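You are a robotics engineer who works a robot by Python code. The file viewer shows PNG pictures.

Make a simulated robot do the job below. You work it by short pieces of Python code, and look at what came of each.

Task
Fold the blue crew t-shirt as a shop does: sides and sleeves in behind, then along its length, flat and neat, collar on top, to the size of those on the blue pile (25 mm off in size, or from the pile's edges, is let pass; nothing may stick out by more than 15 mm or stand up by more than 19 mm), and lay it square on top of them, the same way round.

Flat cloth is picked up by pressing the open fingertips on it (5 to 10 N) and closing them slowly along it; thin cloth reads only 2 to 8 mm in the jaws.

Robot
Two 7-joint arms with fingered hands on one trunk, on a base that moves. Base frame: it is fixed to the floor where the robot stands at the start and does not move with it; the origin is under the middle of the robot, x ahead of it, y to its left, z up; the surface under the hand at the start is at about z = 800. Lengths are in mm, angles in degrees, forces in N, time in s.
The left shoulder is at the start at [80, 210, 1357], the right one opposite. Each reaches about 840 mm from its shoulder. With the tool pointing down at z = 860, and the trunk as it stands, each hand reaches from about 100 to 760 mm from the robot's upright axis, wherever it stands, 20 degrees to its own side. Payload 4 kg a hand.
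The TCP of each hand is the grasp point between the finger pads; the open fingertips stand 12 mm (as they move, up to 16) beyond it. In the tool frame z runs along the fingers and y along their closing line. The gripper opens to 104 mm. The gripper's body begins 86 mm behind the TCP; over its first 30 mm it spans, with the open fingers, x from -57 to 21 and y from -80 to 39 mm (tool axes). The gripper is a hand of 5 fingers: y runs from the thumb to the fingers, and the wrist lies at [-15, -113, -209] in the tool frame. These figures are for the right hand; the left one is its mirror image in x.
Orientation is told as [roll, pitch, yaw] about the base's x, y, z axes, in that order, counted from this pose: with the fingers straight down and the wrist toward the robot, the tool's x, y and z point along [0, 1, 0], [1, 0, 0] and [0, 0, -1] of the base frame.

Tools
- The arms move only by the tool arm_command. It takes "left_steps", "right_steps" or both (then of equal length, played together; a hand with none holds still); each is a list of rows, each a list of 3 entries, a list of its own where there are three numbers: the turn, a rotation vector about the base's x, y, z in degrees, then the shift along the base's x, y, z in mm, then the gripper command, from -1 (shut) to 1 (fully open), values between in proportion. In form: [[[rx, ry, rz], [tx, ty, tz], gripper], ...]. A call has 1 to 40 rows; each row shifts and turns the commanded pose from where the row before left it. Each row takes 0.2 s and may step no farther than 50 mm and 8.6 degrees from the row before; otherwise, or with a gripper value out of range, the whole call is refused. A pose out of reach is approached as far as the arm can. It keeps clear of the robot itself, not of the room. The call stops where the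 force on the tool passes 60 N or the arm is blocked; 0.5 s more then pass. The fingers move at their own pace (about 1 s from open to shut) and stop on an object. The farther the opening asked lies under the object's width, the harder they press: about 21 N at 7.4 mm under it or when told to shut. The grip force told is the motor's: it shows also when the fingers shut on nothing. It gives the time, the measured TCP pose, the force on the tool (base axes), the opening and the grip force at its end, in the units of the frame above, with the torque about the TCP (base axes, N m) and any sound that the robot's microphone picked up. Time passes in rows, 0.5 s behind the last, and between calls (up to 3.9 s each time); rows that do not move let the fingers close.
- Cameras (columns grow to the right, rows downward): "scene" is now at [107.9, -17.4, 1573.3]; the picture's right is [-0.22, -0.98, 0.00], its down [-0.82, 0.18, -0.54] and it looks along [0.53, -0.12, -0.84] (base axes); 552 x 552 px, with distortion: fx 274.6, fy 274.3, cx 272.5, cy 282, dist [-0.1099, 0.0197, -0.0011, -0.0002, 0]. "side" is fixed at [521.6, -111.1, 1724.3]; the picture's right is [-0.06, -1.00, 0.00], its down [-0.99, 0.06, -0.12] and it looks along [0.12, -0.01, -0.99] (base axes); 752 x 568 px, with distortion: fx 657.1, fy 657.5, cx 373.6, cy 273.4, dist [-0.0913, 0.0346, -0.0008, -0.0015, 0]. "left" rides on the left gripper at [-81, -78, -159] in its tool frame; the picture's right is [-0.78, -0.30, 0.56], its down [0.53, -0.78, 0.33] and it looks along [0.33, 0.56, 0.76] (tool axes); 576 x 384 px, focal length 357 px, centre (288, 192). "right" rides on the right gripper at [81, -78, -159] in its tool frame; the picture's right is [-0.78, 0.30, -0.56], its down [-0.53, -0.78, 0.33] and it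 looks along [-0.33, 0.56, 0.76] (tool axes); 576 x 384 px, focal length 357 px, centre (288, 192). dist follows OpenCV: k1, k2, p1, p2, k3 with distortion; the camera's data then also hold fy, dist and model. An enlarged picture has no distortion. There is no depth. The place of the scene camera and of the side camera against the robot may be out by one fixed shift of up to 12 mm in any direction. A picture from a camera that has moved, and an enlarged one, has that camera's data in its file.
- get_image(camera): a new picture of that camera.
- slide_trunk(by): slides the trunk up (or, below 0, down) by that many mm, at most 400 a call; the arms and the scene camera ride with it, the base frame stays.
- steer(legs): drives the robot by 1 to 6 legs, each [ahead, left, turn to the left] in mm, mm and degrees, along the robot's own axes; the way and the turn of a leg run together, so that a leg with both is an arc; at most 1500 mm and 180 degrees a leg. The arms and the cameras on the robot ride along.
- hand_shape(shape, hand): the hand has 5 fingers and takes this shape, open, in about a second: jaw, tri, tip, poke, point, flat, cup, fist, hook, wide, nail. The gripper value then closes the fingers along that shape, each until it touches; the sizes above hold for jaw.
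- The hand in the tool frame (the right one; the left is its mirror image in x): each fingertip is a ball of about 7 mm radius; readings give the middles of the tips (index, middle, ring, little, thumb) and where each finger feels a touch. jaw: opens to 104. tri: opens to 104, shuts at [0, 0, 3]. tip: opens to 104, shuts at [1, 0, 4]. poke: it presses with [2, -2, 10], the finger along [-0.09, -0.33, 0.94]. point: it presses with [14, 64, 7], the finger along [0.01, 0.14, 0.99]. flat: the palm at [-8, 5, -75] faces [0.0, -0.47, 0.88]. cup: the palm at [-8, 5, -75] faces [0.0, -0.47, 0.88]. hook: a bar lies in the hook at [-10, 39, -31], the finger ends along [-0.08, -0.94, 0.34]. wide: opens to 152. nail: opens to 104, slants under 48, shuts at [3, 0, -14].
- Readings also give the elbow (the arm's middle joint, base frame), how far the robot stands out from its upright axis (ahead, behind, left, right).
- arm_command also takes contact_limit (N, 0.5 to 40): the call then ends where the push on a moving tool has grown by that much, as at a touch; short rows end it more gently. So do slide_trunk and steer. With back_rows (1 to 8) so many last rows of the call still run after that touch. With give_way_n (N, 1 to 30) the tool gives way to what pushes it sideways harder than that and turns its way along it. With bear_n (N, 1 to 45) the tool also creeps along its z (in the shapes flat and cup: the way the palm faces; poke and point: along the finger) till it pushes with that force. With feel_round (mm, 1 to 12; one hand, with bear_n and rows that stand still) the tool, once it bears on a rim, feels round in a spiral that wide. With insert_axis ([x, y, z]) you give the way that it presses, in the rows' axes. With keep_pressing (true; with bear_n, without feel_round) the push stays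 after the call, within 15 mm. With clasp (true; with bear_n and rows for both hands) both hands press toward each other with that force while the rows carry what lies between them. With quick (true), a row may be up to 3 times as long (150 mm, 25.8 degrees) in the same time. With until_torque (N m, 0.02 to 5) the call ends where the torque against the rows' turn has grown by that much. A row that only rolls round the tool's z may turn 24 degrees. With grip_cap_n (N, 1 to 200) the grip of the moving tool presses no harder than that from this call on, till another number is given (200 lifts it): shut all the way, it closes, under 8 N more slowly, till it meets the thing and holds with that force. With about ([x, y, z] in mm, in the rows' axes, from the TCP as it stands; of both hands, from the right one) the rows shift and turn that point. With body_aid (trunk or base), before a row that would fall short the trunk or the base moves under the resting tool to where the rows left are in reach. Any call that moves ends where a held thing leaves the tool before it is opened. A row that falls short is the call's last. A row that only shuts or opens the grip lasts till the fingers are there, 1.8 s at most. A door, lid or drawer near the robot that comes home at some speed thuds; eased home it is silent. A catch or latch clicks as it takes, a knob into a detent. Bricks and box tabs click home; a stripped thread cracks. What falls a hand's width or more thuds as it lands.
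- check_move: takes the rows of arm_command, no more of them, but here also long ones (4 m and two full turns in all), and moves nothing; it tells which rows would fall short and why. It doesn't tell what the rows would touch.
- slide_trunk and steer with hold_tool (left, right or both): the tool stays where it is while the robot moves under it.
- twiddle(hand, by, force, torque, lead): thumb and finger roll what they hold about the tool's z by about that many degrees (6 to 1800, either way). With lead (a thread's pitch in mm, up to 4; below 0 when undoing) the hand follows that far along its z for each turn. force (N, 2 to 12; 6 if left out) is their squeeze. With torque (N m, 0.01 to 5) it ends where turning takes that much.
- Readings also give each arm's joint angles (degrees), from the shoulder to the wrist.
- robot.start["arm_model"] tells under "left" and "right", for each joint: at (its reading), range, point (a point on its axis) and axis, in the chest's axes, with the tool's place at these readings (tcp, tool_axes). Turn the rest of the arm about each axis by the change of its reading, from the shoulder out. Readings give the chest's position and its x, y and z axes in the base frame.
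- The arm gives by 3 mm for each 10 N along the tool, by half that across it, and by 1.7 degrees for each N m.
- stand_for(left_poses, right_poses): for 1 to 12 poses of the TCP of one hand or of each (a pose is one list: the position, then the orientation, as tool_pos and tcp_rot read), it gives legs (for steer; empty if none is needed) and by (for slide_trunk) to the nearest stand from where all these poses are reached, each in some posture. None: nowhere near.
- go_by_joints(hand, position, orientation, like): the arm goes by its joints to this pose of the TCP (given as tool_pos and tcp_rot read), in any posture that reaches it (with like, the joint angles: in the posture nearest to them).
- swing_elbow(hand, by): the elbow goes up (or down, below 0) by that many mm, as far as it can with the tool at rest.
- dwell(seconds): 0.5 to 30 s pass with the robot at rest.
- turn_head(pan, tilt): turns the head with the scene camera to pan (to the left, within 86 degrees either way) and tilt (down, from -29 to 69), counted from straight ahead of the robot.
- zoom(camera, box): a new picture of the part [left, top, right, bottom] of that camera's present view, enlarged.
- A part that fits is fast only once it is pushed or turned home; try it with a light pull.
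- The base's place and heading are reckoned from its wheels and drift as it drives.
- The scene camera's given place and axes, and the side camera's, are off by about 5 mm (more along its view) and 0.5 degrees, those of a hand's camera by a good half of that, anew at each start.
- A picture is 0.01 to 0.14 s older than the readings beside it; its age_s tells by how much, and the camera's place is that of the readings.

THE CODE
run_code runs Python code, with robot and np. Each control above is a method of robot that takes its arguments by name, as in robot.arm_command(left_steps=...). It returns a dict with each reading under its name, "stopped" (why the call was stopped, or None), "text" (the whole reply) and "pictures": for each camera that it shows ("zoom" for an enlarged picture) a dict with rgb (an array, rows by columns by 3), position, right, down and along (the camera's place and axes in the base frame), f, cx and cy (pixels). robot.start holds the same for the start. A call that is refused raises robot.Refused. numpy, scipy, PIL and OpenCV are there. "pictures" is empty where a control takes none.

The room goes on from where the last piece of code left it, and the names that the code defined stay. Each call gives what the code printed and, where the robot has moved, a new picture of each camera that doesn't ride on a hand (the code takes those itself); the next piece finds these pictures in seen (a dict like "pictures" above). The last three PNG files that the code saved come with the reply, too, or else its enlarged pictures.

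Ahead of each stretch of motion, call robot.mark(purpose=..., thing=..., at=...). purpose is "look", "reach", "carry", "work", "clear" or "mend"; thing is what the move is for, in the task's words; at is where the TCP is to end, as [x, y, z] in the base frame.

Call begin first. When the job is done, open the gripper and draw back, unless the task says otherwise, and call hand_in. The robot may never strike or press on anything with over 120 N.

Request:
begin()

```text
The code runs in /workdir/runs/start0.
time_s: 0.0
left_tool_pos: [475.2, 113.4, 1086.9]
left_tcp_rot: [0.0, 0.2, 0.0]
left_force: [0.0, 0.0, 0.0]
left_ft_torque: [0.0, 0.0, 0.0]
left_width: 103.7
left_grasp_force: 0.0
left_shape: jaw
left_fingertips: [[-6.0, 58.3, 2.2], [11.1, 58.8, 4.0], [28.4, 60.0, -0.2], [43.6, 56.9, -19.3], [0.3, -59.9, 1.9]]
left_joint angles: [-10.7, 21.8, -6.3, 112.7, -8.0, -98.9, 13.6]
left_elbow: [172.0, 195.0, 1072.0]
right_tool_pos: [394.3, -296.2, 1123.5]
right_tcp_rot: [-0.1, -0.1, 0.0]
right_force: [0.0, 0.0, 0.0]
right_ft_torque: [0.0, 0.0, 0.0]
right_width: 103.5
right_grasp_force: 0.0
right_shape: jaw
right_fingertips: [[5.8, 58.1, 3.0], [-11.2, 59.0, 4.0], [-28.0, 59.2, 0.5], [-43.5, 57.2, -19.1], [0.4, -58.7, 2.4]]
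right_joint angles: [-1.8, 22.2, 31.9, 128.5, 7.5, -114.9, -26.3]
right_elbow: [177.0, -196.0, 1073.0]
trunk travel left (down, up): [-732.0, 108.0]
robot x, y, heading: [-0.8, -1.8, 0.0]
stands out: [550.0, 270.0, 280.0, 360.0]
chest position: [1.4, -0.2, 1358.5]
chest axes: [[1.0, 0.0, -0.001], [0.0, 1.0, 0.0002], [0.001, -0.0002, 1.0]]
head pan, tilt: [-12.7, 57.2]
at 0 s; pictures: scene, side
```

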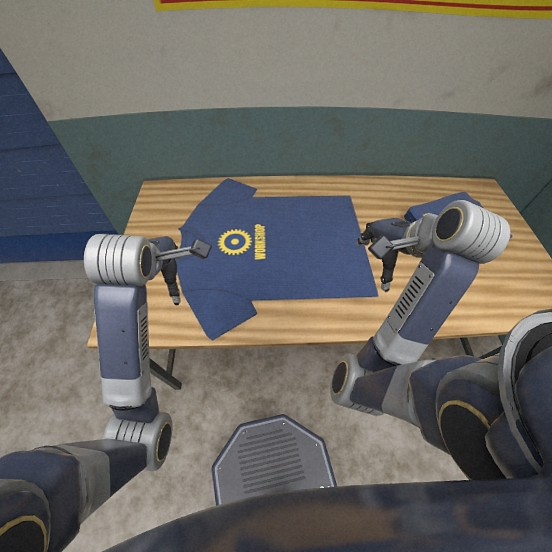

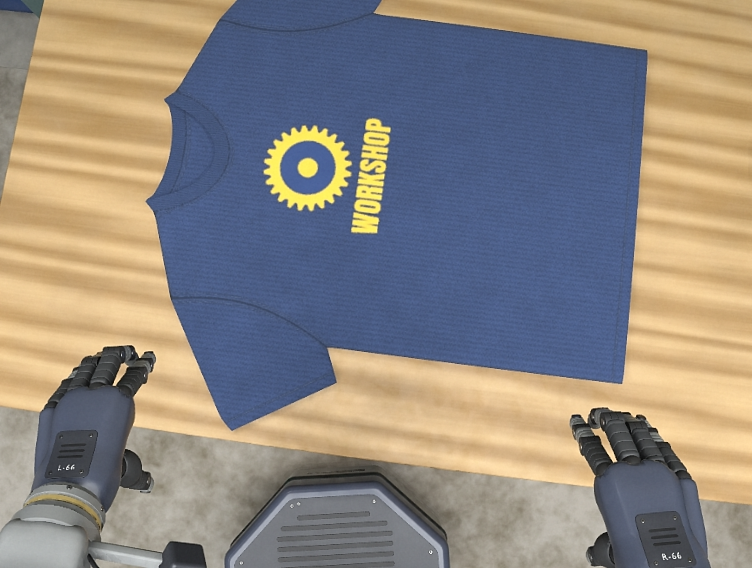

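```python
print(robot.start.keys())
for k,v in robot.start['pictures'].items():
    print(k,{a:(b if a!='rgb' else b.shape) for a,b in v.items()})
print(robot.start['arm_model'])
print([m for m in dir(robot) if not m.startswith('_')])
r=robot.zoom(camera='scene',box=[380,150,552,322])
print(r['text'])
r=robot.zoom(camera='scene',box=[150,150,400,400])
```

```text
dict_keys(['stopped', 'text', 'time_s', 'left_tool_pos', 'left_tcp_rot', 'left_force', 'left_ft_torque', 'left_width', 'left_grasp_force', 'left_shape', 'left_fingertips', 'left_joint angles', 'left_elbow', 'right_tool_pos', 'right_tcp_rot', 'right_force', 'right_ft_torque', 'right_width', 'right_grasp_force', 'right_shape', 'right_fingertips', 'right_joint angles', 'right_elbow', 'trunk travel left (down, up)', 'robot x, y, heading', 'stands out', 'chest position', 'chest axes', 'head pan, tilt', 'pictures', 'arm_model'])
scene {'position': array([ 107.9,  -17.4, 1573.3]), 'right': array([-2.192e-01, -9.757e-01,  1.000e-04]), 'down': array([-0.8204,  0.1843, -0.5413]), 'along': array([ 0.5282, -0.1187, -0.8408]), 'f': 274.6, 'cx': 272.5, 'cy': 282.0, 'fy': 274.3, 'dist': array([-0.1099,  0.0197, -0.0011, -0.0002,  0.    ]), 'model': 'radial', 'age_s': 0.048, 'rgb': (552, 552, 3)}
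right {'position': array([ 316.7, -215.5, 1282.9]), 'right': array([ 0.2957, -0.7758,  0.5575]), 'down': array([-0.7763, -0.5353, -0.3329]), 'along': array([ 0.5566, -0.3344, -0.7605]), 'f': 357.2, 'cx': 288.0, 'cy': 192.0, 'age_s': 0.022, 'rgb': (384, 576, 3)}
left {'position': array([ 396.7,   32.9, 1246.4]), 'right': array([-0.2978, -0.7764, -0.5554]), 'down': array([-0.7783,  0.5343, -0.3298]), 'along': array([ 0.5528,  0.334 , -0.7634]), 'f': 357.2, 'cx': 288.0, 'cy': 192.0, 'age_s': 0.026, 'rgb': (384, 576, 3)}
side {'position': array([ 521.6, -111.1, 1724.3]), 'right': array([-0.0603, -0.9982,  0.    ]), 'down': array([-0.991 ,  0.0598, -0.1194]), 'along': array([ 0.1191, -0.0072, -0.9929]), 'f': 657.1, 'cx': 373.6, 'cy': 273.4, 'fy': 657.5, 'dist': array([-0.0913,  0.0346, -0.0008, -0.0015,  0.    ]), 'model': 'radial', 'age_s': 0.048, 'rgb': (568, 752, 3)}
{'left': {'at': [-10.72, 21.85, -6.33, 112.73, -8.0, -98.88, 13.58], 'range': [[-107.0, 107.0], [-66.0, 124.0], [-147.0, 147.0], [2.0, 147.0], [-164.0, 164.0], [-115.0, 115.0], [-172.0, 172.0]], 'point': [[78.5, 210.2, 69.0], [78.6, 210.2, -1.0], [111.6, 204.0, -84.5], [170.9, 195.0, -286.8], [222.1, 176.2, -205.3], [359.8, 129.0, -62.4], [401.9, 129.0, -118.3]], 'axis': [[-0.001, 0.0002, 1.0], [-0.1861, -0.9825, 0.0], [-0.3666, 0.0694, 0.9278], [-0.2854, -0.9575, -0.0411], [-0.6752, 0.2313, -0.7005], [-0.188, -0.9722, -0.1399], [-0.6006, 0.0011, 0.7995]], 'slides': [False, False, False, False, False, False, False], 'tcp': [473.0, 113.8, -271.8], 'tool_axes': [[0.0002, 1.0, -0.0012], [1.0, -0.0002, -0.0015], [-0.0015, -0.0012, -1.0]]}, 'right': {'at': [-1.82, 22.19, 31.92, 128.47, 7.53, -114.94, -26.35], 'range': [[-107.0, 107.0], [-66.0, 124.0], [-147.0, 147.0], [2.0, 147.0], [-164.0, 164.0], [-115.0, 115.0],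 [-172.0, 172.0]], 'point': [[78.5, -209.8, 69.1], [78.6, -209.8, -0.9], [112.7, -208.7, -84.2], [176.1, -196.2, -285.0], [197.9, -228.6, -195.1], [277.9, -310.5, -26.3], [320.2, -310.6, -82.1]], 'axis': [[0.001, -0.0002, -1.0], [0.0318, -0.9995, 0.0002], [0.3784, 0.0119, -0.9256], [-0.4622, -0.864, -0.2], [0.3925, -0.4015, 0.8275], [-0.354, -0.8963, -0.267], [0.6043, -0.0013, -0.7968]], 'slides': [False, False, False, False, False, False, False], 'tcp': [392.1, -295.8, -235.2], 'tool_axes': [[0.0004, 1.0, -0.0013], [1.0, -0.0004, 0.0031], [0.0031, -0.0013, -1.0]]}}
['Refused', 'start']
2.62 times; it has an f, cx and cy of its own
at 0 s; pictures: 002_zoom.png, 003_zoom.png
```

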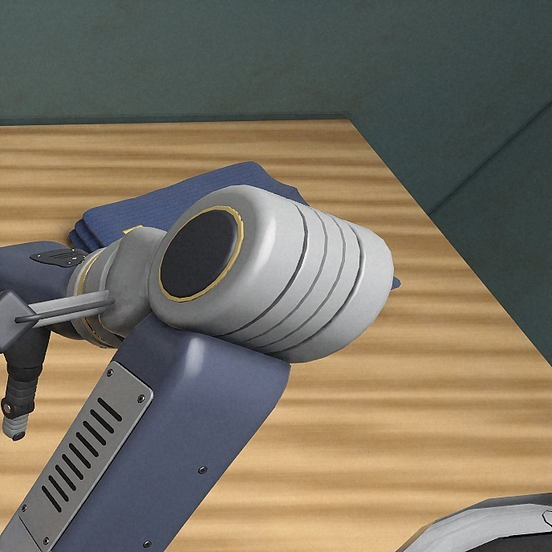

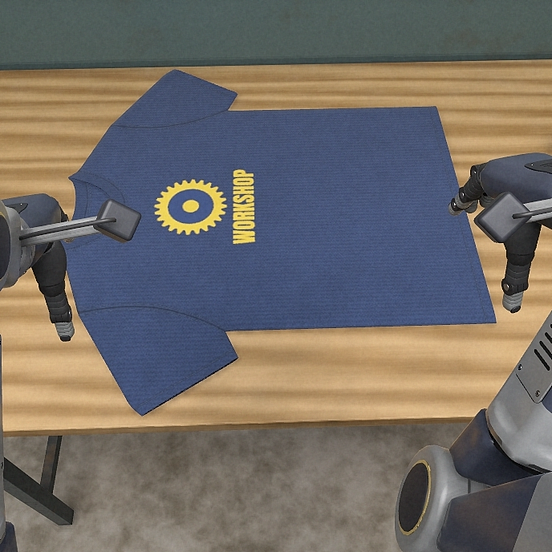

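```python
import cv2
from PIL import Image
np.set_printoptions(precision=1,suppress=True,linewidth=160)
def save(img,name): Image.fromarray(np.asarray(img).astype(np.uint8)).save(name)
P0=robot.start['pictures']
save(P0['right']['rgb'],'r0.png'); save(P0['left']['rgb'],'l0.png')
def Kof(p): return np.array([[p['f'],0,p['cx']],[0,p.get('fy',p['f']),p['cy']],[0,0,1.]])
def Dof(p): return np.array(p.get('dist',np.zeros(5)),float)
def Rof(p): return np.array([p['right'],p['down'],p['along']],float)
def ray(p,uv):
    uv=np.array(uv,float).reshape(-1,1,2)
    n=cv2.undistortPointsIter(uv,Kof(p),Dof(p),None,None,(cv2.TERM_CRITERIA_COUNT|cv2.TERM_CRITERIA_EPS,50,1e-9)).reshape(-1,2)
    return np.c_[n,np.ones(len(n))]@Rof(p)
def onz(p,uv,z=800):
    d=ray(p,uv); o=np.array(p['position'],float)
    return o+d*((z-o[2])/d[:,2])[:,None]
def proj(p,X):
    X=np.array(X,float).reshape(-1,3)
    c=(X-np.array(p['position']))@Rof(p).T
    x=c[:,0]/c[:,2]; y=c[:,1]/c[:,2]
    k1,k2,p1,p2,k3=Dof(p); r2=x*x+y*y
    s=1+k1*r2+k2*r2**2+k3*r2**3
    xd=x*s+2*p1*x*y+p2*(r2+2*x*x); yd=y*s+p1*(r2+2*y*y)+2*p2*x*y
    K=Kof(p)
    return np.c_[K[0,0]*xd+K[0,2],K[1,1]*yd+K[1,2]]
def ortho(p,z=800,xr=(250,1050),yr=(-900,400),s=1.0,grid=True):
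    xs=np.arange(xr[1],xr[0],-1/s); ys=np.arange(yr[1],yr[0],-1/s)
    X,Y=np.meshgrid(xs,ys,indexing='ij')
    uv=proj(p,np.c_[X.ravel(),Y.ravel(),np.full(X.size,z)]).astype(np.float32)
    im=cv2.remap(np.ascontiguousarray(p['rgb']),uv[:,0].reshape(X.shape),uv[:,1].reshape(X.shape),cv2.INTER_CUBIC)
    if grid:
        ov=im.copy()
        for x in range(int(np.ceil(xr[0]/100))*100,int(xr[1]),100):
            r=int((xr[1]-x)*s); cv2.line(ov,(0,r),(im.shape[1],r),(255,255,255),1)
        for y in range(int(np.ceil(yr[0]/100))*100,int(yr[1]),100):
            c=int((yr[1]-y)*s); cv2.line(ov,(c,0),(c,im.shape[0]),(255,255,255),1)
        im=cv2.addWeighted(ov,0.35,im,0.65,0)
        for x in range(int(np.ceil(xr[0]/100))*100,int(xr[1]),100):
            r=int((xr[1]-x)*s); cv2.putText(im,str(x),(2,r-2),0,0.4,(255,0,0),1)
        for y in range(int(np.ceil(yr[0]/100))*100,int(yr[1]),100):
            c=int((yr[1]-y)*s); cv2.putText(im,str(y),(c+2,12),0,0.4,(255,0,0),1)
    return im
save(np.vstack([ortho(P0['scene'],s=0.8,yr=(-1000,400)),ortho(P0['side'],s=0.8,yr=(-1000,400))]),'o.png')
```

```text
at 0 s; pictures: r0.png, l0.png, o.png
```

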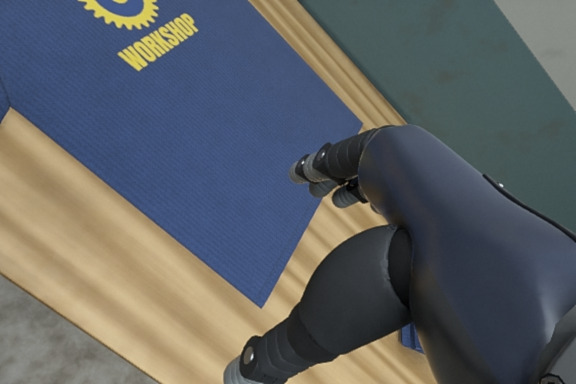

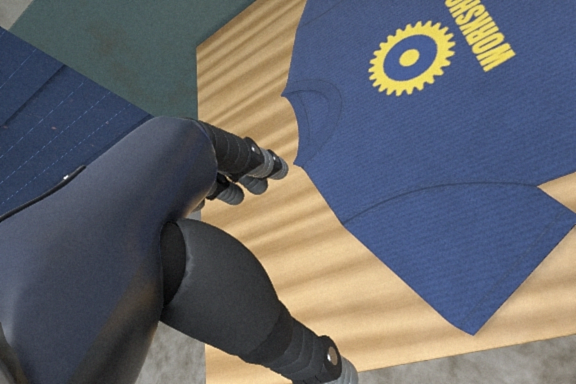

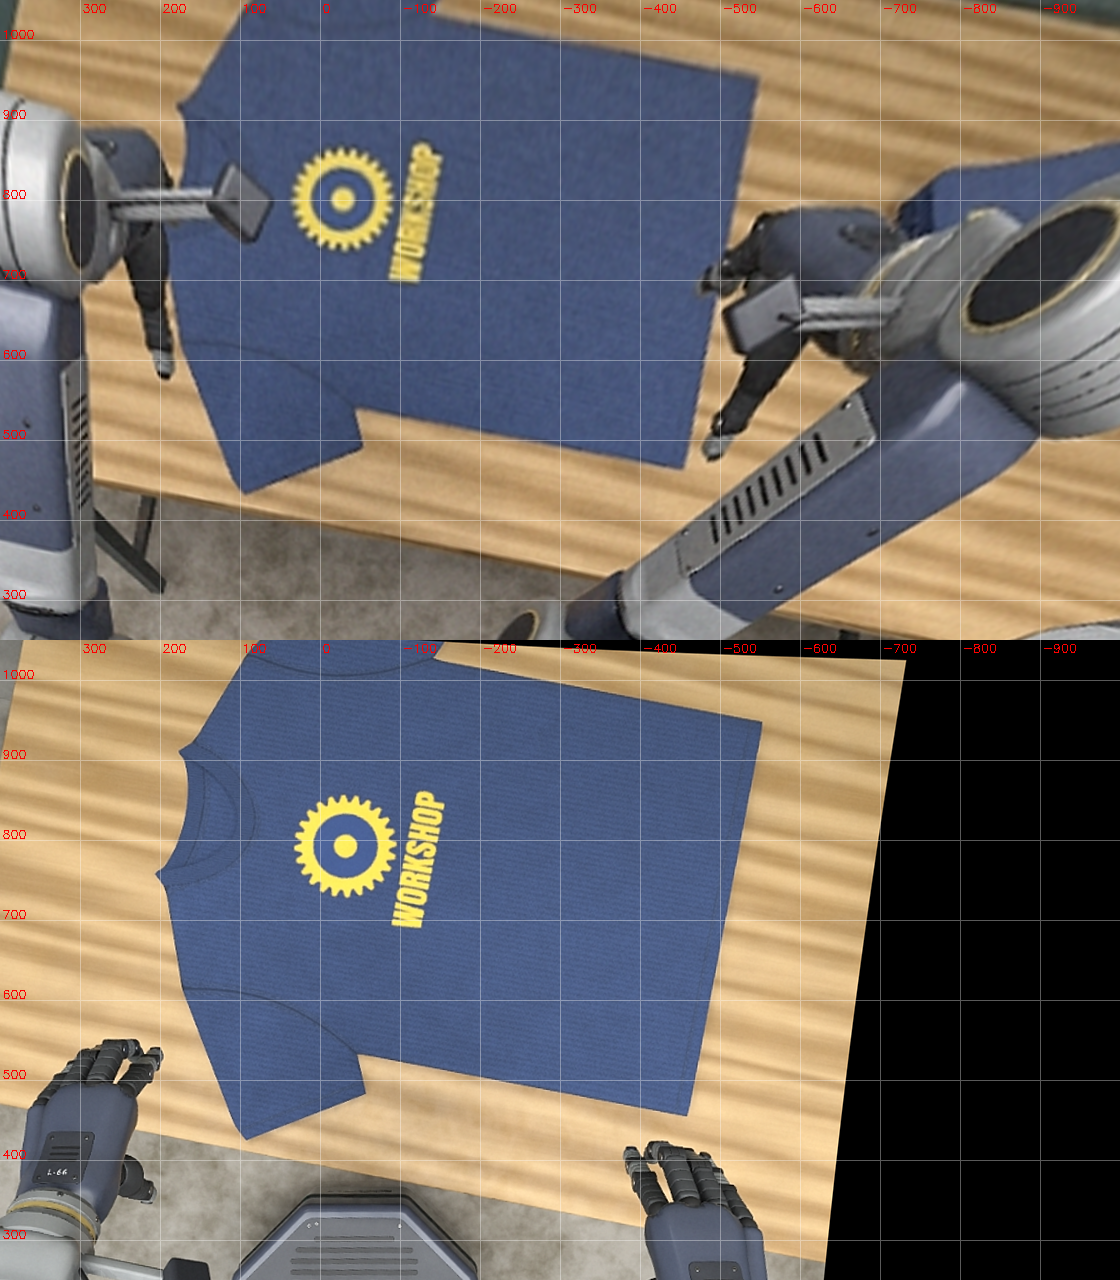

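```python
a=robot.zoom(camera='side',box=[120,60,320,260])['pictures']['zoom']
b=robot.zoom(camera='side',box=[170,280,370,450])['pictures']['zoom']
print(a['rgb'].shape,b['rgb'].shape)
save(a['rgb'],'a.png');save(b['rgb'],'b.png')
save(ortho(P0['scene'],s=0.6,xr=(0,1400),yr=(-1400,600)),'o.png')
```

```text
(567, 752, 3) (567, 752, 3)
at 0 s; pictures: a.png, b.png, o.png
```

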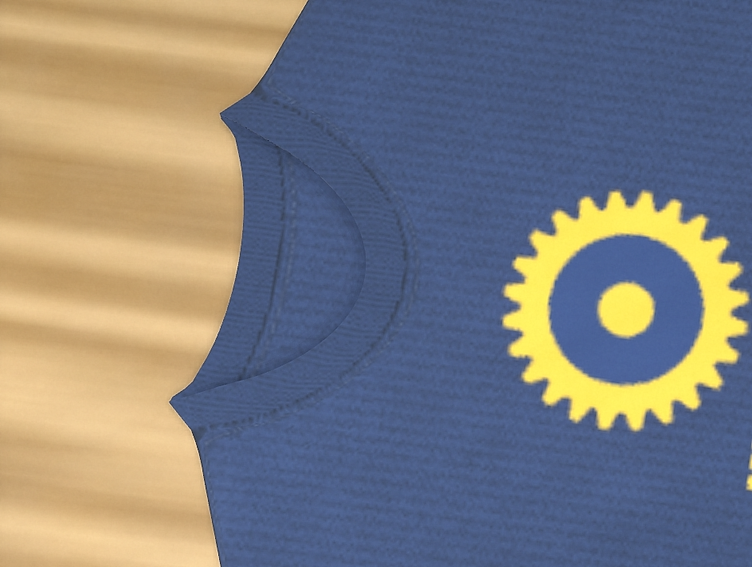

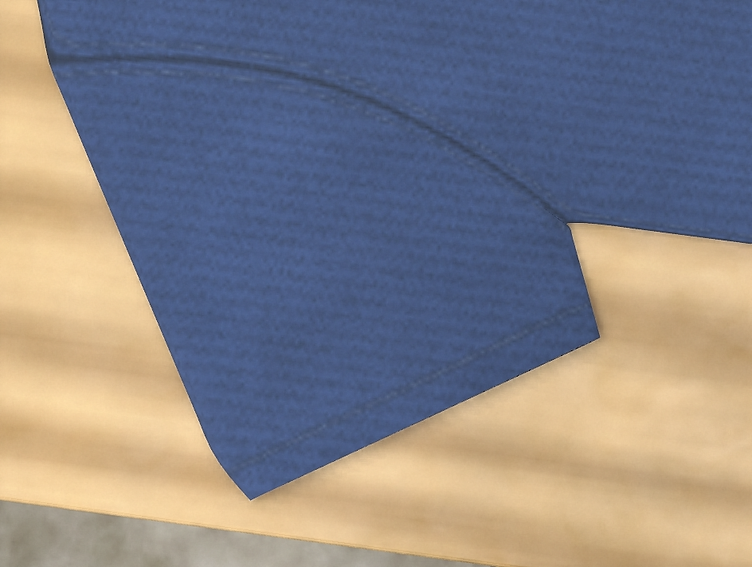

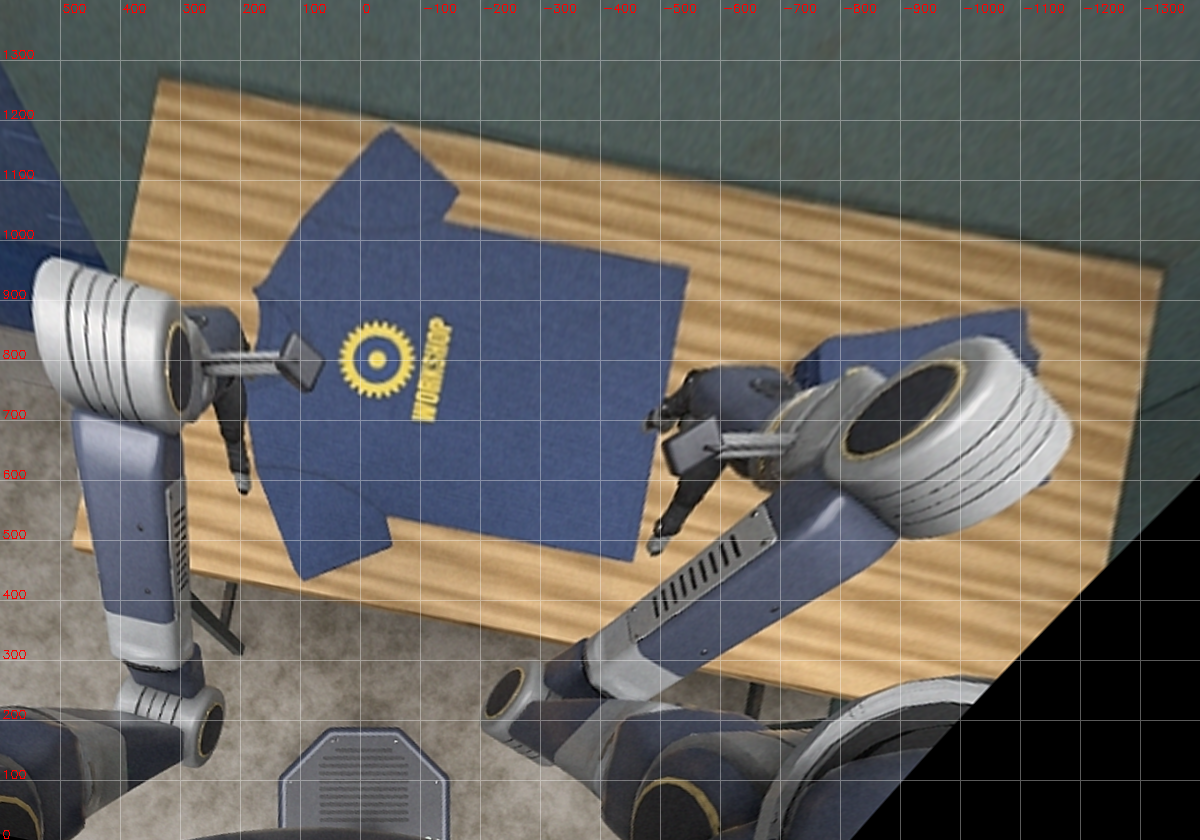

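```python
a=robot.zoom(camera='scene',box=[200,290,270,350])['pictures']['zoom']
b=robot.zoom(camera='left',box=[456,200,576,345])['pictures']['zoom']
c=robot.zoom(camera='left',box=[250,70,370,190])['pictures']['zoom']
d=robot.zoom(camera='right',box=[210,240,320,320])['pictures']['zoom']
save(a['rgb'],'a.png');save(np.hstack([b['rgb'],c['rgb']]),'b.png');save(d['rgb'],'c.png')
```

```text
at 0 s; pictures: a.png, b.png, c.png
```

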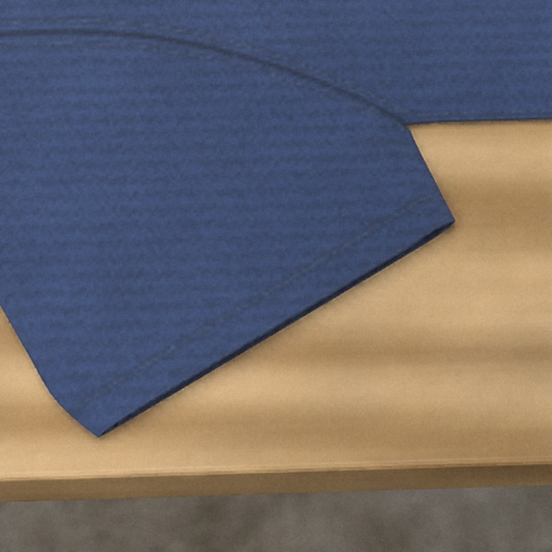

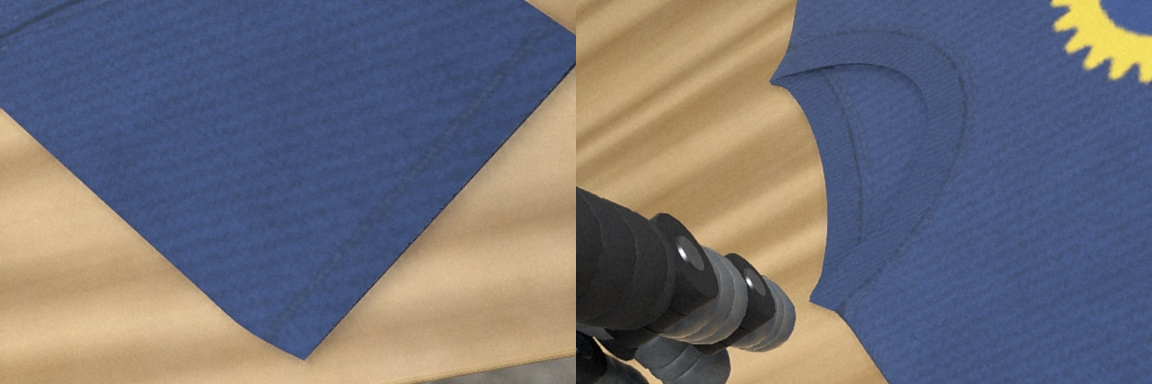

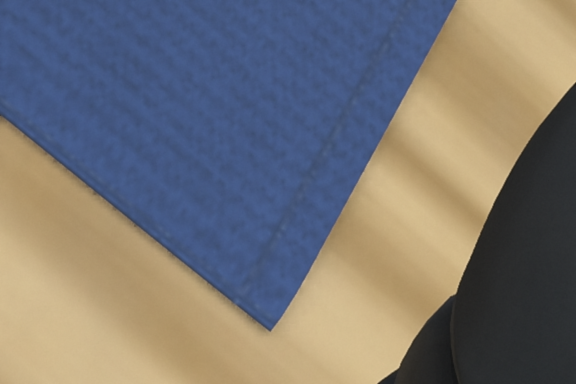

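```python
def bluemask(rgb):
    f=rgb.astype(float)
    return (f[...,2]-f[...,0]>15)
def tri(obs):
    A=np.zeros((3,3));b=np.zeros(3)
    for p,uv in obs:
        d=ray(p,uv)[0]; d/=np.linalg.norm(d); M=np.eye(3)-np.outer(d,d)
        A+=M;b+=M@np.array(p['position'])
    return np.linalg.solve(A,b)
S=P0['side'];C=P0['scene'];L=P0['left'];R=P0['right']
def gearc(p):
    f=p['rgb'].astype(float)
    m=((f[...,0]>150)&(f[...,1]>140)&(f[...,2]<130)&(f[...,1]-f[...,2]>80)).astype(np.uint8)
    n,lab,st,cen=cv2.connectedComponentsWithStats(m)
    return [(cen[i].round(1),st[i,4]) for i in range(1,n) if st[i,4]>10 and abs(st[i,2]-st[i,3])<0.35*st[i,2]]
for k in P0: print(k,gearc(P0[k])[:8])
pts=dict(hemN=(622,383),hemF=(647,50),pitN=(328,347),slvN2=(336,382),slvN=(232,430),shN=(171,298),nkN=(146,201),nkF=(164,99),shF=(222,20),pitF=(374,13))
for k,v in pts.items(): print(k,onz(S,v,802)[0])
print('hemN',tri([(S,(622,383)),(R,(262,308))]),onz(R,(262,308),802))
print('hemF',tri([(S,(647,50)),(R,(363,124))]),onz(R,(363,124),802))
print('slvN',tri([(S,(232,430)),(L,(473,335))]),onz(L,(473,335),802))
print('nkN',tri([(S,(146,201)),(L,(294,164))]),onz(L,(294,164),802))
print('nkF',tri([(S,(164,99)),(L,(281,95))]),onz(L,(281,95),802))
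print('pitN',tri([(L,(538,186)),(R,(10,106))]),onz(L,(538,186),802),onz(R,(10,106),802))
print('slvF',onz(C,[(228.5,177.5),(257,188),(377.5,295.5),(350,195.5),(212,339)],802))
```

```text
scene [(array([218.2,   2. ]), np.int32(12)), (array([202.8,   4.7]), np.int32(15)), (array([234.2, 241.9]), np.int32(201)), (array([234.6, 241.1]), np.int32(14))]
right [(array([187.9,  20.5]), np.int32(66)), (array([183.3,  26.3]), np.int32(96)), (array([172.6,  33.5]), np.int32(180)), (array([160.5,  40.8]), np.int32(119)), (array([152.1,  45.1]), np.int32(138)), (array([144.4,  50.8]), np.int32(131)), (array([133.3,  58.3]), np.int32(236))]
left [(array([470.,  14.]), np.int32(153)), (array([475.6,  23.4]), np.int32(200)), (array([412.6,  58.2]), np.int32(1735)), (array([480.5,  33.1]), np.int32(224)), (array([495.9,  55.8]), np.int32(388)), (array([408.8,  57.2]), np.int32(174))]
side [(array([307.3, 167.6]), np.int32(2257)), (array([373.7, 158.2]), np.int32(371)), (array([307.3, 167.3]), np.int32(228)), (array([369.3, 185.9]), np.int32(437)), (array([364.8, 223.3]), np.int32(324))]
hemN [ 455.9 -457.9  802. ]
hemF [ 946.8 -551.8  802. ]
pitN [532.8 -48.  802. ]
slvN2 [483.7 -56.5 802. ]
slvN [425.9  91.2 802. ]
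shN [614.4 171.  802. ]
nkN [757.3 204.6 802. ]
nkF [910.3 176.2 802. ]
shF [1029.7   86.9  802. ]
pitF [1025.8 -142.4  802. ]
hemN [ 458.5 -445.9  825.7] [[ 466.4 -454.5  802. ]]
hemF [ 943.7 -543.6  809.1] [[ 952.1 -543.3  802. ]]
slvN [428.   85.4 825.5] [[429.4  87.7 802. ]]
nkN [756.2 200.4 806. ] [[758.9 199.  802. ]]
nkF [907.6 171.3 807.4] [[912.8 169.7 802. ]]
pitN [530.9 -49.  817.1] [[535.2 -51.7 802. ]] [[538.3 -43.6 802. ]]
slvF [[1186.2  -55.3  802. ]
 [1082.7 -167.3  802. ]
 [ 464.9 -451.9  802. ]
 [ 950.8 -548.   802. ]
 [ 434.8   93.5  802. ]]
at 0 s; pictures: none, as the robot has not moved
```

```python
from scipy.spatial.transform import Rotation as Rot
TH=np.radians(-10.7)
dv=np.array([np.cos(TH),np.sin(TH),0]); av=np.array([-np.sin(TH),np.cos(TH),0])
O=np.array([707.,-499.5,0])   # hem centre
def W(d,a,z): return O+d*dv+a*av+np.array([0,0,z])
def Wi(P):
    P=np.array(P,float).reshape(-1,3); q=P-O
    return np.c_[q@dv,q@av,P[:,2]]
off=np.array([5,3,0])
for k,v in pts.items(): print(k,Wi(onz(S,v,802)+off)[0])
print(Wi(onz(C,[(228.5,177.5),(257,188),(377.5,295.5),(350,195.5),(212,339)],802)))
print('table',Wi(onz(C,[(144.5,180.5),(494.5,178.5),(87.5,344)],800)))
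print('robot',Wi([0,0,0]))
def pose(d,a,z,yaw=0,pitch=0,roll=0): return list(W(d,a,z))+[roll,pitch,yaw-10.7]
lp=[pose(130,640,805),pose(-130,640,805),pose(0,640,1100)]
rp=[pose(130,30,805),pose(-130,30,805),pose(0,30,1100)]
print(robot.stand_for(left_poses=lp,right_poses=rp)['text'])
lp=[pose(250,560,805),pose(-130,640,805),pose(0,640,1100)]
rp=[pose(250,30,805),pose(-130,30,805),pose(0,30,1100)]
print(robot.stand_for(left_poses=lp,right_poses=rp)['text'])
import os,shutil
print(os.cpu_count(),shutil.which('gcc'),shutil.which('cc'))
```

```text
hemN [-250.1   -1.9  802. ]
hemF [249.7  -3.  802. ]
pitN [-250.7  415.2  802. ]
slvN2 [-297.3  397.7  802. ]
slvN [-381.6  532.1  802. ]
shN [-211.1  645.5  802. ]
nkN [-76.9 705.1 802. ]
nkF [ 78.7 705.5 802. ]
shF [212.6 640.  802. ]
pitF [251.3 414.  802. ]
[[ 388.3  525.4  802. ]
 [ 307.5  396.2  802. ]
 [-246.7    1.9  802. ]
 [ 248.5   -2.4  802. ]
 [-377.5  532.2  802. ]]
table [[ 397.8  918.   800. ]
 [ 394.3 -782.7  800. ]
 [-388.5  921.4  800. ]]
robot [[-787.4  359.5    0. ]]
legs: [[375.0, 0.0, 0.0]]
by: -100.0
legs: [[375.0, -75.0, 0.0]]
by: -200.0
2 None None
at 0 s; pictures: scene, side
```

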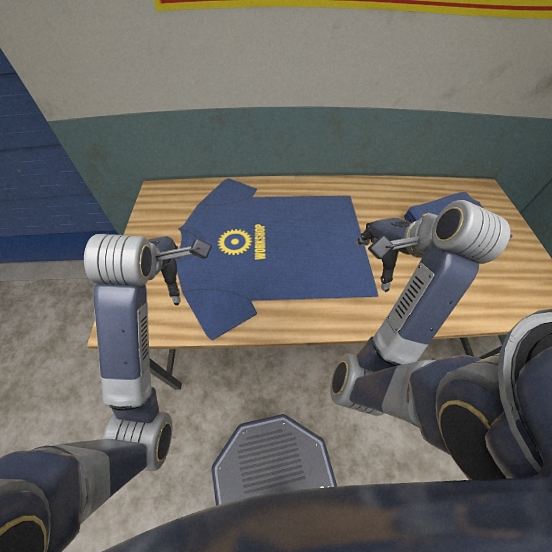

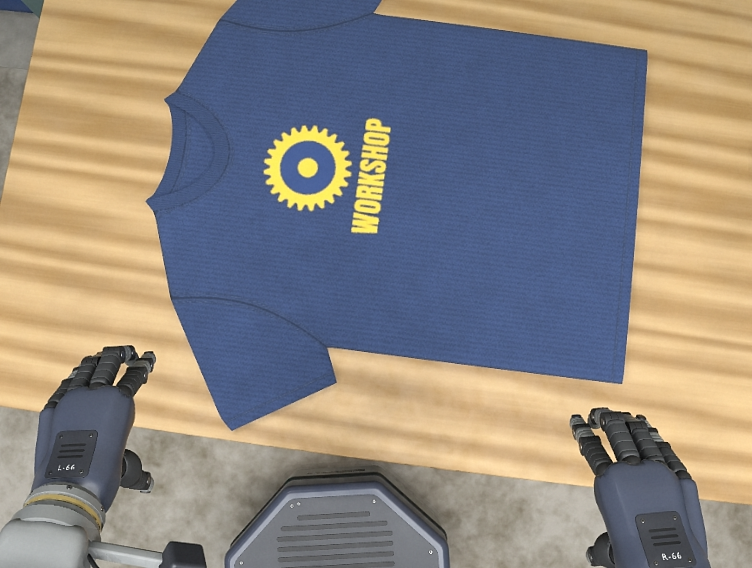

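```python
a=robot.zoom(camera='scene',box=[100,320,340,520])['pictures']['zoom']
b=robot.zoom(camera='scene',box=[420,300,540,400])['pictures']['zoom']
save(np.hstack([a['rgb'],b['rgb']]),'a.png')
print('foot',Wi(onz(C,[(180,388)],15)))
print('base front',tri([(C,(267,416)),(S,(345,478))]))
AM=robot.start['arm_model']
def fk(side,q):
    m=AM[side]; Rm=np.eye(3); t=np.zeros(3); pts=[]; axs=[]
    for i in range(7):
        p=np.array(m['point'][i]); ax=np.array(m['axis'][i]); ax=ax/np.linalg.norm(ax)
        pts.append(Rm@p+t); axs.append(Rm@ax)
        th=np.radians(q[i]-m['at'][i]); K=np.array([[0,-ax[2],ax[1]],[ax[2],0,-ax[0]],[-ax[1],ax[0],0]])
        Ri=np.eye(3)+np.sin(th)*K+(1-np.cos(th))*K@K
        t=t+Rm@(p-Ri@p); Rm=Rm@Ri
    return Rm@np.array(m['tcp'])+t, Rm@np.array(m['tool_axes']).T, np.array(pts), np.array(axs)
R0=np.array([[0,1,0],[1,0,0],[0,0,-1.]]).T
def Rrpy(rpy): return Rot.from_euler('xyz',rpy,degrees=True).as_matrix()@R0
def ik(side,p,Rt,q0,it=80):
    q=np.array(q0,float); rg=np.array(AM[side]['range']); mid=rg.mean(1); hw=(rg[:,1]-rg[:,0])/2
    for k in range(it):
        x,Rx,P,A=fk(side,q)
        e=np.r_[p-x,200*Rot.from_matrix(Rt@Rx.T).as_rotvec()]
        J=np.vstack([np.cross(A,x-P).T,200*A.T])
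        Ji=J.T@np.linalg.inv(J@J.T+25*np.eye(6))
        g=-0.15*((q-mid)/hw)**5 if k<it-15 else np.zeros(7)
        dq=Ji@e+(np.eye(7)-np.linalg.pinv(J)@J)@g
        dq*=min(1,0.3/ (np.abs(dq).max()+1e-9))
        q=np.clip(q+np.degrees(dq),rg[:,0],rg[:,1])
    x,Rx,P,A=fk(side,q)
    return q,np.linalg.norm(p-x),np.degrees(np.linalg.norm(Rot.from_matrix(Rt@Rx.T).as_rotvec())),P
def test(side,dR,aR,hd,cz,poses,q0=None):
    q=q0 if q0 is not None else AM[side]['at']
    Rz=Rot.from_euler('z',hd,degrees=True).as_matrix()
    for (d,a,z,r,p,y) in poses:
        pp=Rz.T@np.array([d-dR,a-aR,z-cz]); Rt=Rz.T@Rrpy([r,p,y])
        q,e,er,P=ik(side,pp,Rt,q)
        Pw=P@Rz.T+np.array([dR,aR,cz])
        print(side,(d,a,z,r,p,y),'err %.0f %.0f'%(e,er),q.round(),'elb',Pw[3].round(),'wr',Pw[5].round())
    return q
for cz in (1260,1210):
  for dR in (-600,):
    print(cz,dR)
    test('right',dR,335,0,cz,[(135,30,900,0,0,0),(135,30,812,0,0,0),(135,30,1100,0,-20,0),(200,30,1340,0,-60,0),(0,30,1100,0,-45,0),(-270,30,820,0,-35,0),(100,30,812,0,0,0),(-130,30,820,0,-30,0)])
    test('left',dR,335,0,cz,[(230,520,812,0,0,0),(230,520,812,0,-15,0),(200,520,812,0,0,0)])
try:
    import numba; print('numba')
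except Exception as e: print(e)
```

```text
foot [[-356.8  863.7   15. ]]
base front [250.5 -28.2 247. ]
1260 -600
right (135, 30, 900, 0, 0, 0) err 0 0 [  6.  62.  24.  27.  -8. -52. -21.] elb [-265.  107. 1104.] wr [  21.   15. 1109.]
right (135, 30, 812, 0, 0, 0) err 26 3 [ 12.  67.  23.   2.  -9. -31. -21.] elb [-256.   78. 1126.] wr [  22.    8. 1036.]
right (135, 30, 1100, 0, -20, 0) err 0 0 [ -0.  61.  26.  63.  -2. -67. -25.] elb [-268.  134. 1098.] wr [ -43.   15. 1258.]
right (200, 30, 1340, 0, -60, 0) err 0 0 [  1.  73.  24.  59.  17. -38. -36.] elb [-240.  127. 1154.] wr [ -38.   15. 1346.]
right (0, 30, 1100, 0, -45, 0) err 0 0 [ -5.  23.  31. 107.  27. -54. -33.] elb [-421.  144.  976.] wr [-228.   15. 1168.]
right (-270, 30, 820, 0, -35, 0) err 0 0 [  33.  -34.   15.  101.   95.  -46. -104.] elb [-672.  229. 1020.] wr [-483.   15.  926.]
right (100, 30, 812, 0, 0, 0) err 0 0 [ 15.  51. -11.  29.  17. -43. -14.] elb [-308.   63. 1056.] wr [ -14.   15. 1021.]
right (-130, 30, 820, 0, -30, 0) err 0 0 [ 31. -12.  -1.  93.  60. -33. -69.] elb [-591.  167.  970.] wr [-333.   15.  944.]
left (230, 520, 812, 0, 0, 0) err 320 35 [ -1.  86.  -1.   2.   0. -16.   2.] elb [-223.  539. 1220.] wr [  77.  532. 1232.]
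left (230, 520, 812, 0, -15, 0) err 226 25 [  10.   64.   83.    2.   40.   18. -126.] elb [-253.  573. 1126.] wr [   8.  651. 1000.]
left (200, 520, 812, 0, 0, 0) err 223 27 [  11.   67.   88.    2.   64.   34. -153.] elb [-246.  576. 1143.] wr [  20.  657. 1029.]
1210 -600
right (135, 30, 900, 0, 0, 0) err 0 0 [  5.  64.  23.  34.  -9. -60. -20.] elb [-260.  110. 1062.] wr [  21.   15. 1109.]
right (135, 30, 812, 0, 0, 0) err 0 0 [  8.  62.  23.  19.  -8. -45. -21.] elb [-265.   99. 1054.] wr [  21.   15. 1021.]
right (135, 30, 1100, 0, -20, 0) err 0 0 [  1.  67.  24.  62.  -4. -72. -23.] elb [-252.  129. 1075.] wr [ -43.   15. 1258.]
right (200, 30, 1340, 0, -60, 0) err 0 0 [  3.  80.  22.  55.  13. -41. -31.] elb [-229.  119. 1139.] wr [ -38.   15. 1346.]
right (0, 30, 1100, 0, -45, 0) err 0 0 [ -2.  31.  27. 109.  22. -62. -28.] elb [-384.  138.  942.] wr [-228.   15. 1168.]
right (-270, 30, 820, 0, -35, 0) err 0 0 [ 26. -38.  19. 111.  91. -43. -92.] elb [-697.  219.  983.] wr [-483.   15.  926.]
right (100, 30, 812, 0, 0, 0) err 0 0 [ 14.  51.  -4.  39.  11. -53. -14.] elb [-308.   72. 1004.] wr [ -14.   15. 1021.]
right (-130, 30, 820, 0, -30, 0) err 0 0 [ 24. -12.   5. 103.  49. -37. -54.] elb [-595.  160.  920.] wr [-333.   15.  944.]
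left (230, 520, 812, 0, 0, 0) err 276 31 [ -1.  89.  -1.   2.   0. -23.   1.] elb [-222.  539. 1181.] wr [  78.  533. 1204.]
left (230, 520, 812, 0, -15, 0) err 171 19 [-1. 77. -2.  2. -1. -9.  4.] elb [-233.  539. 1124.] wr [  65.  531. 1088.]
left (200, 520, 812, 0, 0, 0) err 139 16 [ -1.  80.  -1.   2.   1. -30.   2.] elb [-229.  540. 1138.] wr [  71.  533. 1117.]
No module named 'numba'
at 0 s; pictures: a.png
```

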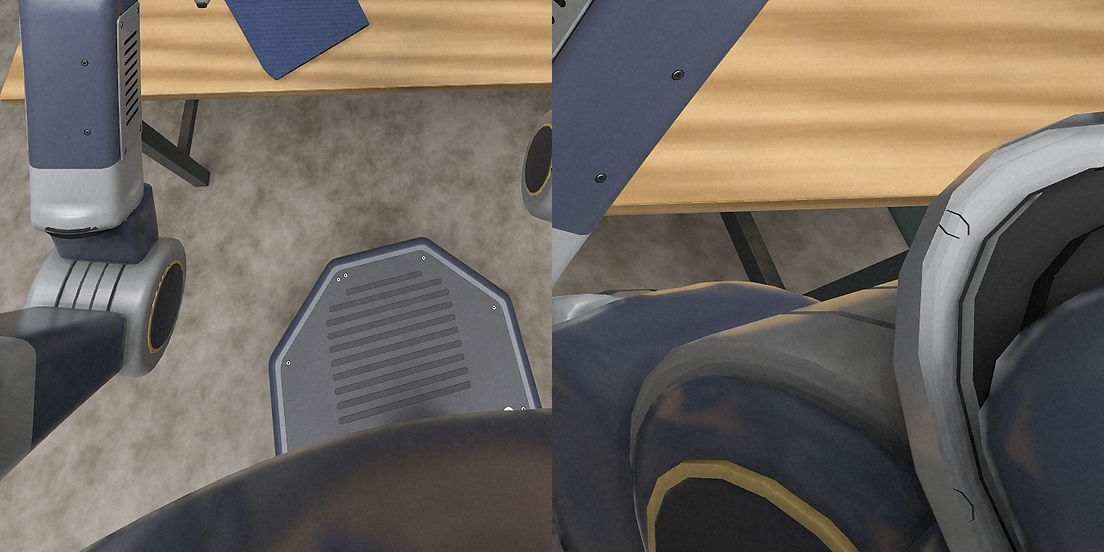

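```python
last=robot.start
def upd(r,show=True):
    global last
    last=r
    if show: brief(r)
    return r
def brief(r):
    print('t',r['time_s'],'stopped',r['stopped'],'base',r['robot x, y, heading'],'chest',r['chest position'])
    for s in ('left','right'):
        print(' ',s,'dAz',Wi(r[s+'_tool_pos'])[0],'rot',r[s+'_tcp_rot'],'F',r[s+'_force'],'w',r[s+'_width'],'g',r[s+'_grasp_force'],'q',np.round(r[s+'_joint angles']),'elb',Wi(r[s+'_elbow'])[0].round())
robot.mark(purpose='reach',thing='blue crew t-shirt',at=W(135,30,812).tolist())
r=upd(robot.steer(legs=[[215,-43,-10.7]]))
print(r['text'])
print(Wi(r['robot x, y, heading'][:2]+[0]))
```

```text
t 2.2 stopped None base [210.0, -61.5, -10.8] chest [212.4, -62.8, 1358.5]
  left dAz [ -93.2  450.7 1086. ] rot [0.0, 0.3, -10.7] F [-0.1, -1.2, -0.3] w 103.7 g 0.0 q [-11.  22.  -6. 113.  -8. -99.  14.] elb [-398.  533. 1072.]
  right dAz [-174.3   41.1 1122.6] rot [0.0, 0.1, -10.8] F [0.1, -0.3, -0.3] w 103.5 g 0.1 q [  -2.   22.   32.  128.    8. -115.  -26.] elb [-393.  141. 1073.]
time_s: 2.2
left_tool_pos: [699.1, -39.3, 1086.0]
left_tcp_rot: [0.0, 0.3, -10.7]
left_force: [-0.1, -1.2, -0.3]
left_ft_torque: [0.09, 0.16, 0.01]
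left_width: 103.7
left_grasp_force: 0.0
left_shape: jaw
left_fingertips: [[-6.0, 58.3, 2.2], [11.1, 58.8, 4.0], [28.4, 60.0, -0.2], [43.6, 56.9, -19.3], [0.3, -59.9, 1.9]]
left_joint angles: [-10.7, 21.9, -6.3, 112.6, -8.0, -98.8, 13.6]
left_elbow: [415.0, 98.0, 1072.0]
right_tool_pos: [543.4, -426.8, 1122.6]
right_tcp_rot: [0.0, 0.1, -10.8]
right_force: [0.1, -0.3, -0.3]
right_ft_torque: [-0.09, -0.1, 0.01]
right_width: 103.5
right_grasp_force: 0.1
right_shape: jaw
right_fingertips: [[5.8, 58.1, 3.0], [-11.2, 59.0, 4.0], [-28.0, 59.2, 0.5], [-43.5, 57.2, -19.1], [0.4, -58.7, 2.4]]
right_joint angles: [-1.9, 22.2, 31.9, 128.4, 7.5, -114.9, -26.3]
right_elbow: [347.0, -288.0, 1073.0]
trunk travel left (down, up): [-732.0, 108.0]
robot x, y, heading: [210.0, -61.5, -10.8]
stands out: [550.0, 270.0, 280.0, 360.0]
chest position: [212.4, -62.8, 1358.5]
chest axes: [[0.9825, -0.1863, -0.0018], [0.1863, 0.9825, 0.0004], [0.0017, -0.0008, 1.0]]
head pan, tilt: [-12.7, 57.2]
[[-569.7  338.1    0. ]]
at 2 s; pictures: scene, side
```

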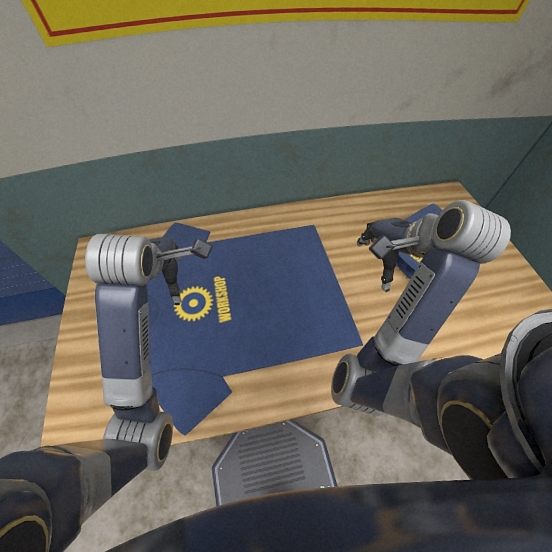

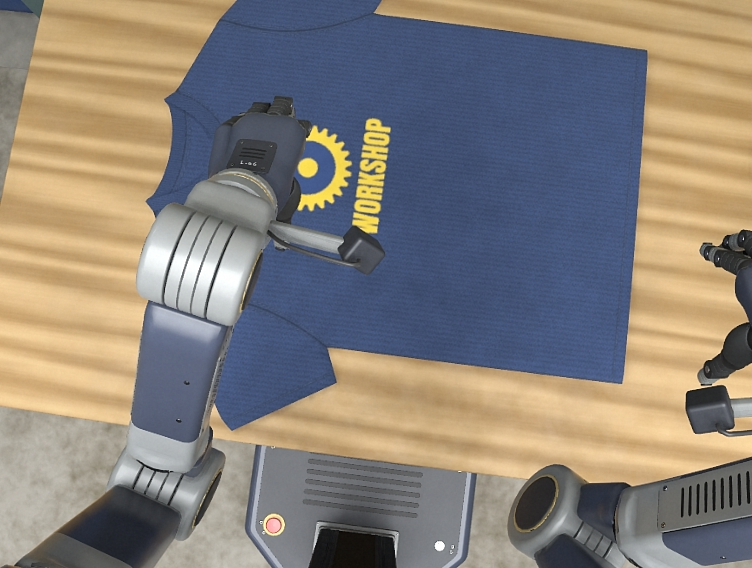

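```python
from scipy.interpolate import PchipInterpolator, CubicSpline
from scipy.spatial.transform import Slerp
YAW0=-10.7
def RW(roll=0,pitch=0,yaw=0):
    # orientation told in the table frame -> rotation in base frame (counted from the down pose)
    return Rot.from_euler('z',YAW0,degrees=True)*Rot.from_euler('xyz',[roll,pitch,yaw],degrees=True)
grip={'left':1.0,'right':1.0}
def cur(s):
    return np.array(last[s+'_tool_pos'],float),Rot.from_euler('xyz',last[s+'_tcp_rot'],degrees=True)
def cur6(s):
    p,Rr=cur(s)
    e=(Rot.from_euler('z',-YAW0,degrees=True)*Rr).as_euler('xyz',degrees=True)
    return np.r_[Wi(p)[0],e]
def rows_from(s,samples):
    # samples: n x 7 (d,a,z,roll,pitch,yaw,grip) in the table frame
    p,Rr=cur(s); out=[]
    for v in samples:
        pn=W(*v[:3]); Rn=RW(*v[3:6])
        out.append([np.degrees((Rn*Rr.inv()).as_rotvec()).round(3).tolist(),(pn-p).round(2).tolist(),float(np.clip(v[6],-1,1))])
        p,Rr=pn,Rn
    return out
def ease(n,k=0.25):
    t=(np.arange(n)+0.5)/n
    v=np.minimum(1,np.minimum(t,1-t)/k)**0.8
    return np.cumsum(v)/v.sum()
def spline(s,wps,n,ts=None,k=0.25):
    P=np.vstack([np.r_[cur6(s),grip[s]],np.array(wps,float)])
    if ts is None:
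        dl=np.maximum(np.linalg.norm(np.diff(P[:,:3],axis=0),axis=1),4*np.linalg.norm(np.diff(P[:,3:6],axis=0),axis=1))+1e-3
        ts=np.r_[0,np.cumsum(dl)]
    ts=np.array(ts,float); ts/=ts[-1]
    return PchipInterpolator(ts,P)(np.clip(ease(n,k),0,1))
def mk(L=None,R=None):
    kw={}
    if L is not None: kw['left_steps']=rows_from('left',L)
    if R is not None: kw['right_steps']=rows_from('right',R)
    return kw
def chk(L=None,R=None):
    kw=mk(L,R)
    for k,v in kw.items(): print(k,len(v),'max step %.1f mm %.1f deg'%(max(np.linalg.norm(x[1]) for x in v),max(np.linalg.norm(x[0]) for x in v)))
    t=robot.check_move(**kw)['text']; print(t); return t
def go(L=None,R=None,show=True,**opt):
    r=robot.arm_command(**mk(L,R),**opt)
    if L is not None: grip['left']=float(L[-1][6])
    if R is not None: grip['right']=float(R[-1][6])
    return upd(r,show)
def gw(w): return 2*w/104-1
Ls=spline('left',[[90,635,1060,0,0,0,gw(72)]],11)
Rs=spline('right',[[90,30,1060,0,0,0,gw(72)]],11)
t=chk(Ls,Rs)
```

```text
left_steps 11 max step 30.4 mm 0.0 deg
right_steps 11 max step 31.6 mm 0.0 deg
every row is in reach
left fingertips at the last pose, as now bent (base frame): [[967.0, 92.0, 1057.0], [971.0, 108.0, 1056.0], [976.0, 125.0, 1060.0], [975.0, 140.0, 1079.0], [853.0, 119.0, 1058.0]]
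right fingertips at the last pose, as now bent (base frame): [[857.0, -491.0, 1057.0], [855.0, -508.0, 1056.0], [852.0, -525.0, 1060.0], [847.0, -539.0, 1079.0], [741.0, -475.0, 1057.0]]
at 2 s; pictures: scene, side
```

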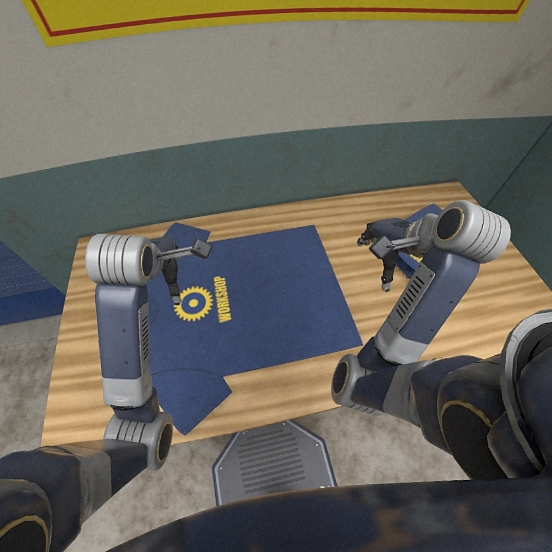

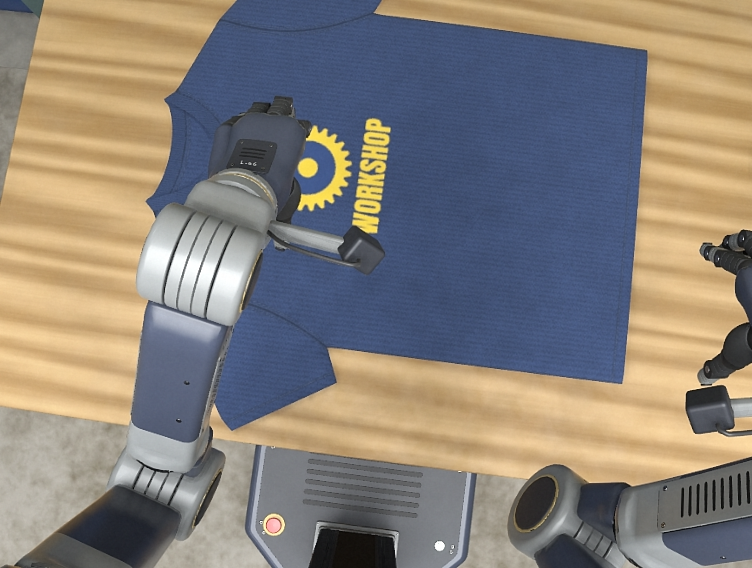

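```python
robot.mark(purpose='reach',thing='blue crew t-shirt, far fold line',at=W(135,30,812).tolist())
r=go(Ls,Rs)
Phi={k:robot.get_image(camera=k)['pictures'][k] for k in ('scene','right','left')}
r=upd(robot.slide_trunk(by=-140))
robot.mark(purpose='look',thing='blue pile',at=last['right_tool_pos'])
r=upd(robot.turn_head(pan=-25,tilt=50))
P1={k:robot.get_image(camera=k)['pictures'][k] for k in ('scene','right','left')}
save(np.hstack([P1['left']['rgb'],P1['right']['rgb']]),'h.png')
save(Phi['scene']['rgb'],'a.png')
```

```text
t 5.5 stopped None base [210.0, -61.5, -10.8] chest [212.2, -62.2, 1358.5]
  left dAz [  87.9  635.5 1059.4] rot [-0.1, 0.2, -10.8] F [1.1, -2.0, 0.1] w 74.1 g 0.1 q [ 10.  47.   4.  66.   6. -76. -14.] elb [-288.  583. 1137.]
  right dAz [  88.6   30.1 1059.2] rot [0.0, 0.0, -10.8] F [-0.5, -0.3, -0.6] w 75.4 g 0.0 q [  2.  49.  23.  65.  -4. -76. -22.] elb [-277.  130. 1145.]
t 7.8 stopped None base [210.0, -61.5, -10.8] chest [211.9, -62.1, 1219.0]
  left dAz [ 87.6 634.8 920.6] rot [-0.1, 0.2, -10.8] F [-1.0, -0.7, 0.4] w 74.1 g 0.1 q [ 10.  47.   4.  66.   6. -76. -14.] elb [-288.  582.  997.]
  right dAz [ 88.1  30.6 920.3] rot [0.0, 0.0, -10.8] F [0.1, -0.7, 0.2] w 75.4 g 0.0 q [  0.  49.  24.  65.  -5. -76. -23.] elb [-276.  134. 1007.]
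t 8.9 stopped None base [210.0, -61.5, -10.8] chest [212.2, -62.1, 1219.0]
  left dAz [ 87.7 634.8 919.7] rot [-0.1, 0.2, -10.8] F [-0.1, -1.2, -0.4] w 74.1 g 0.0 q [ 10.  47.   4.  66.   6. -76. -14.] elb [-288.  582.  997.]
  right dAz [ 88.2  30.6 919.6] rot [0.0, 0.0, -10.8] F [0.3, -0.8, -0.1] w 75.4 g 0.0 q [  0.  49.  24.  65.  -5. -76. -23.] elb [-276.  134. 1007.]
at 9 s; pictures: scene, side, h.png, a.png
```

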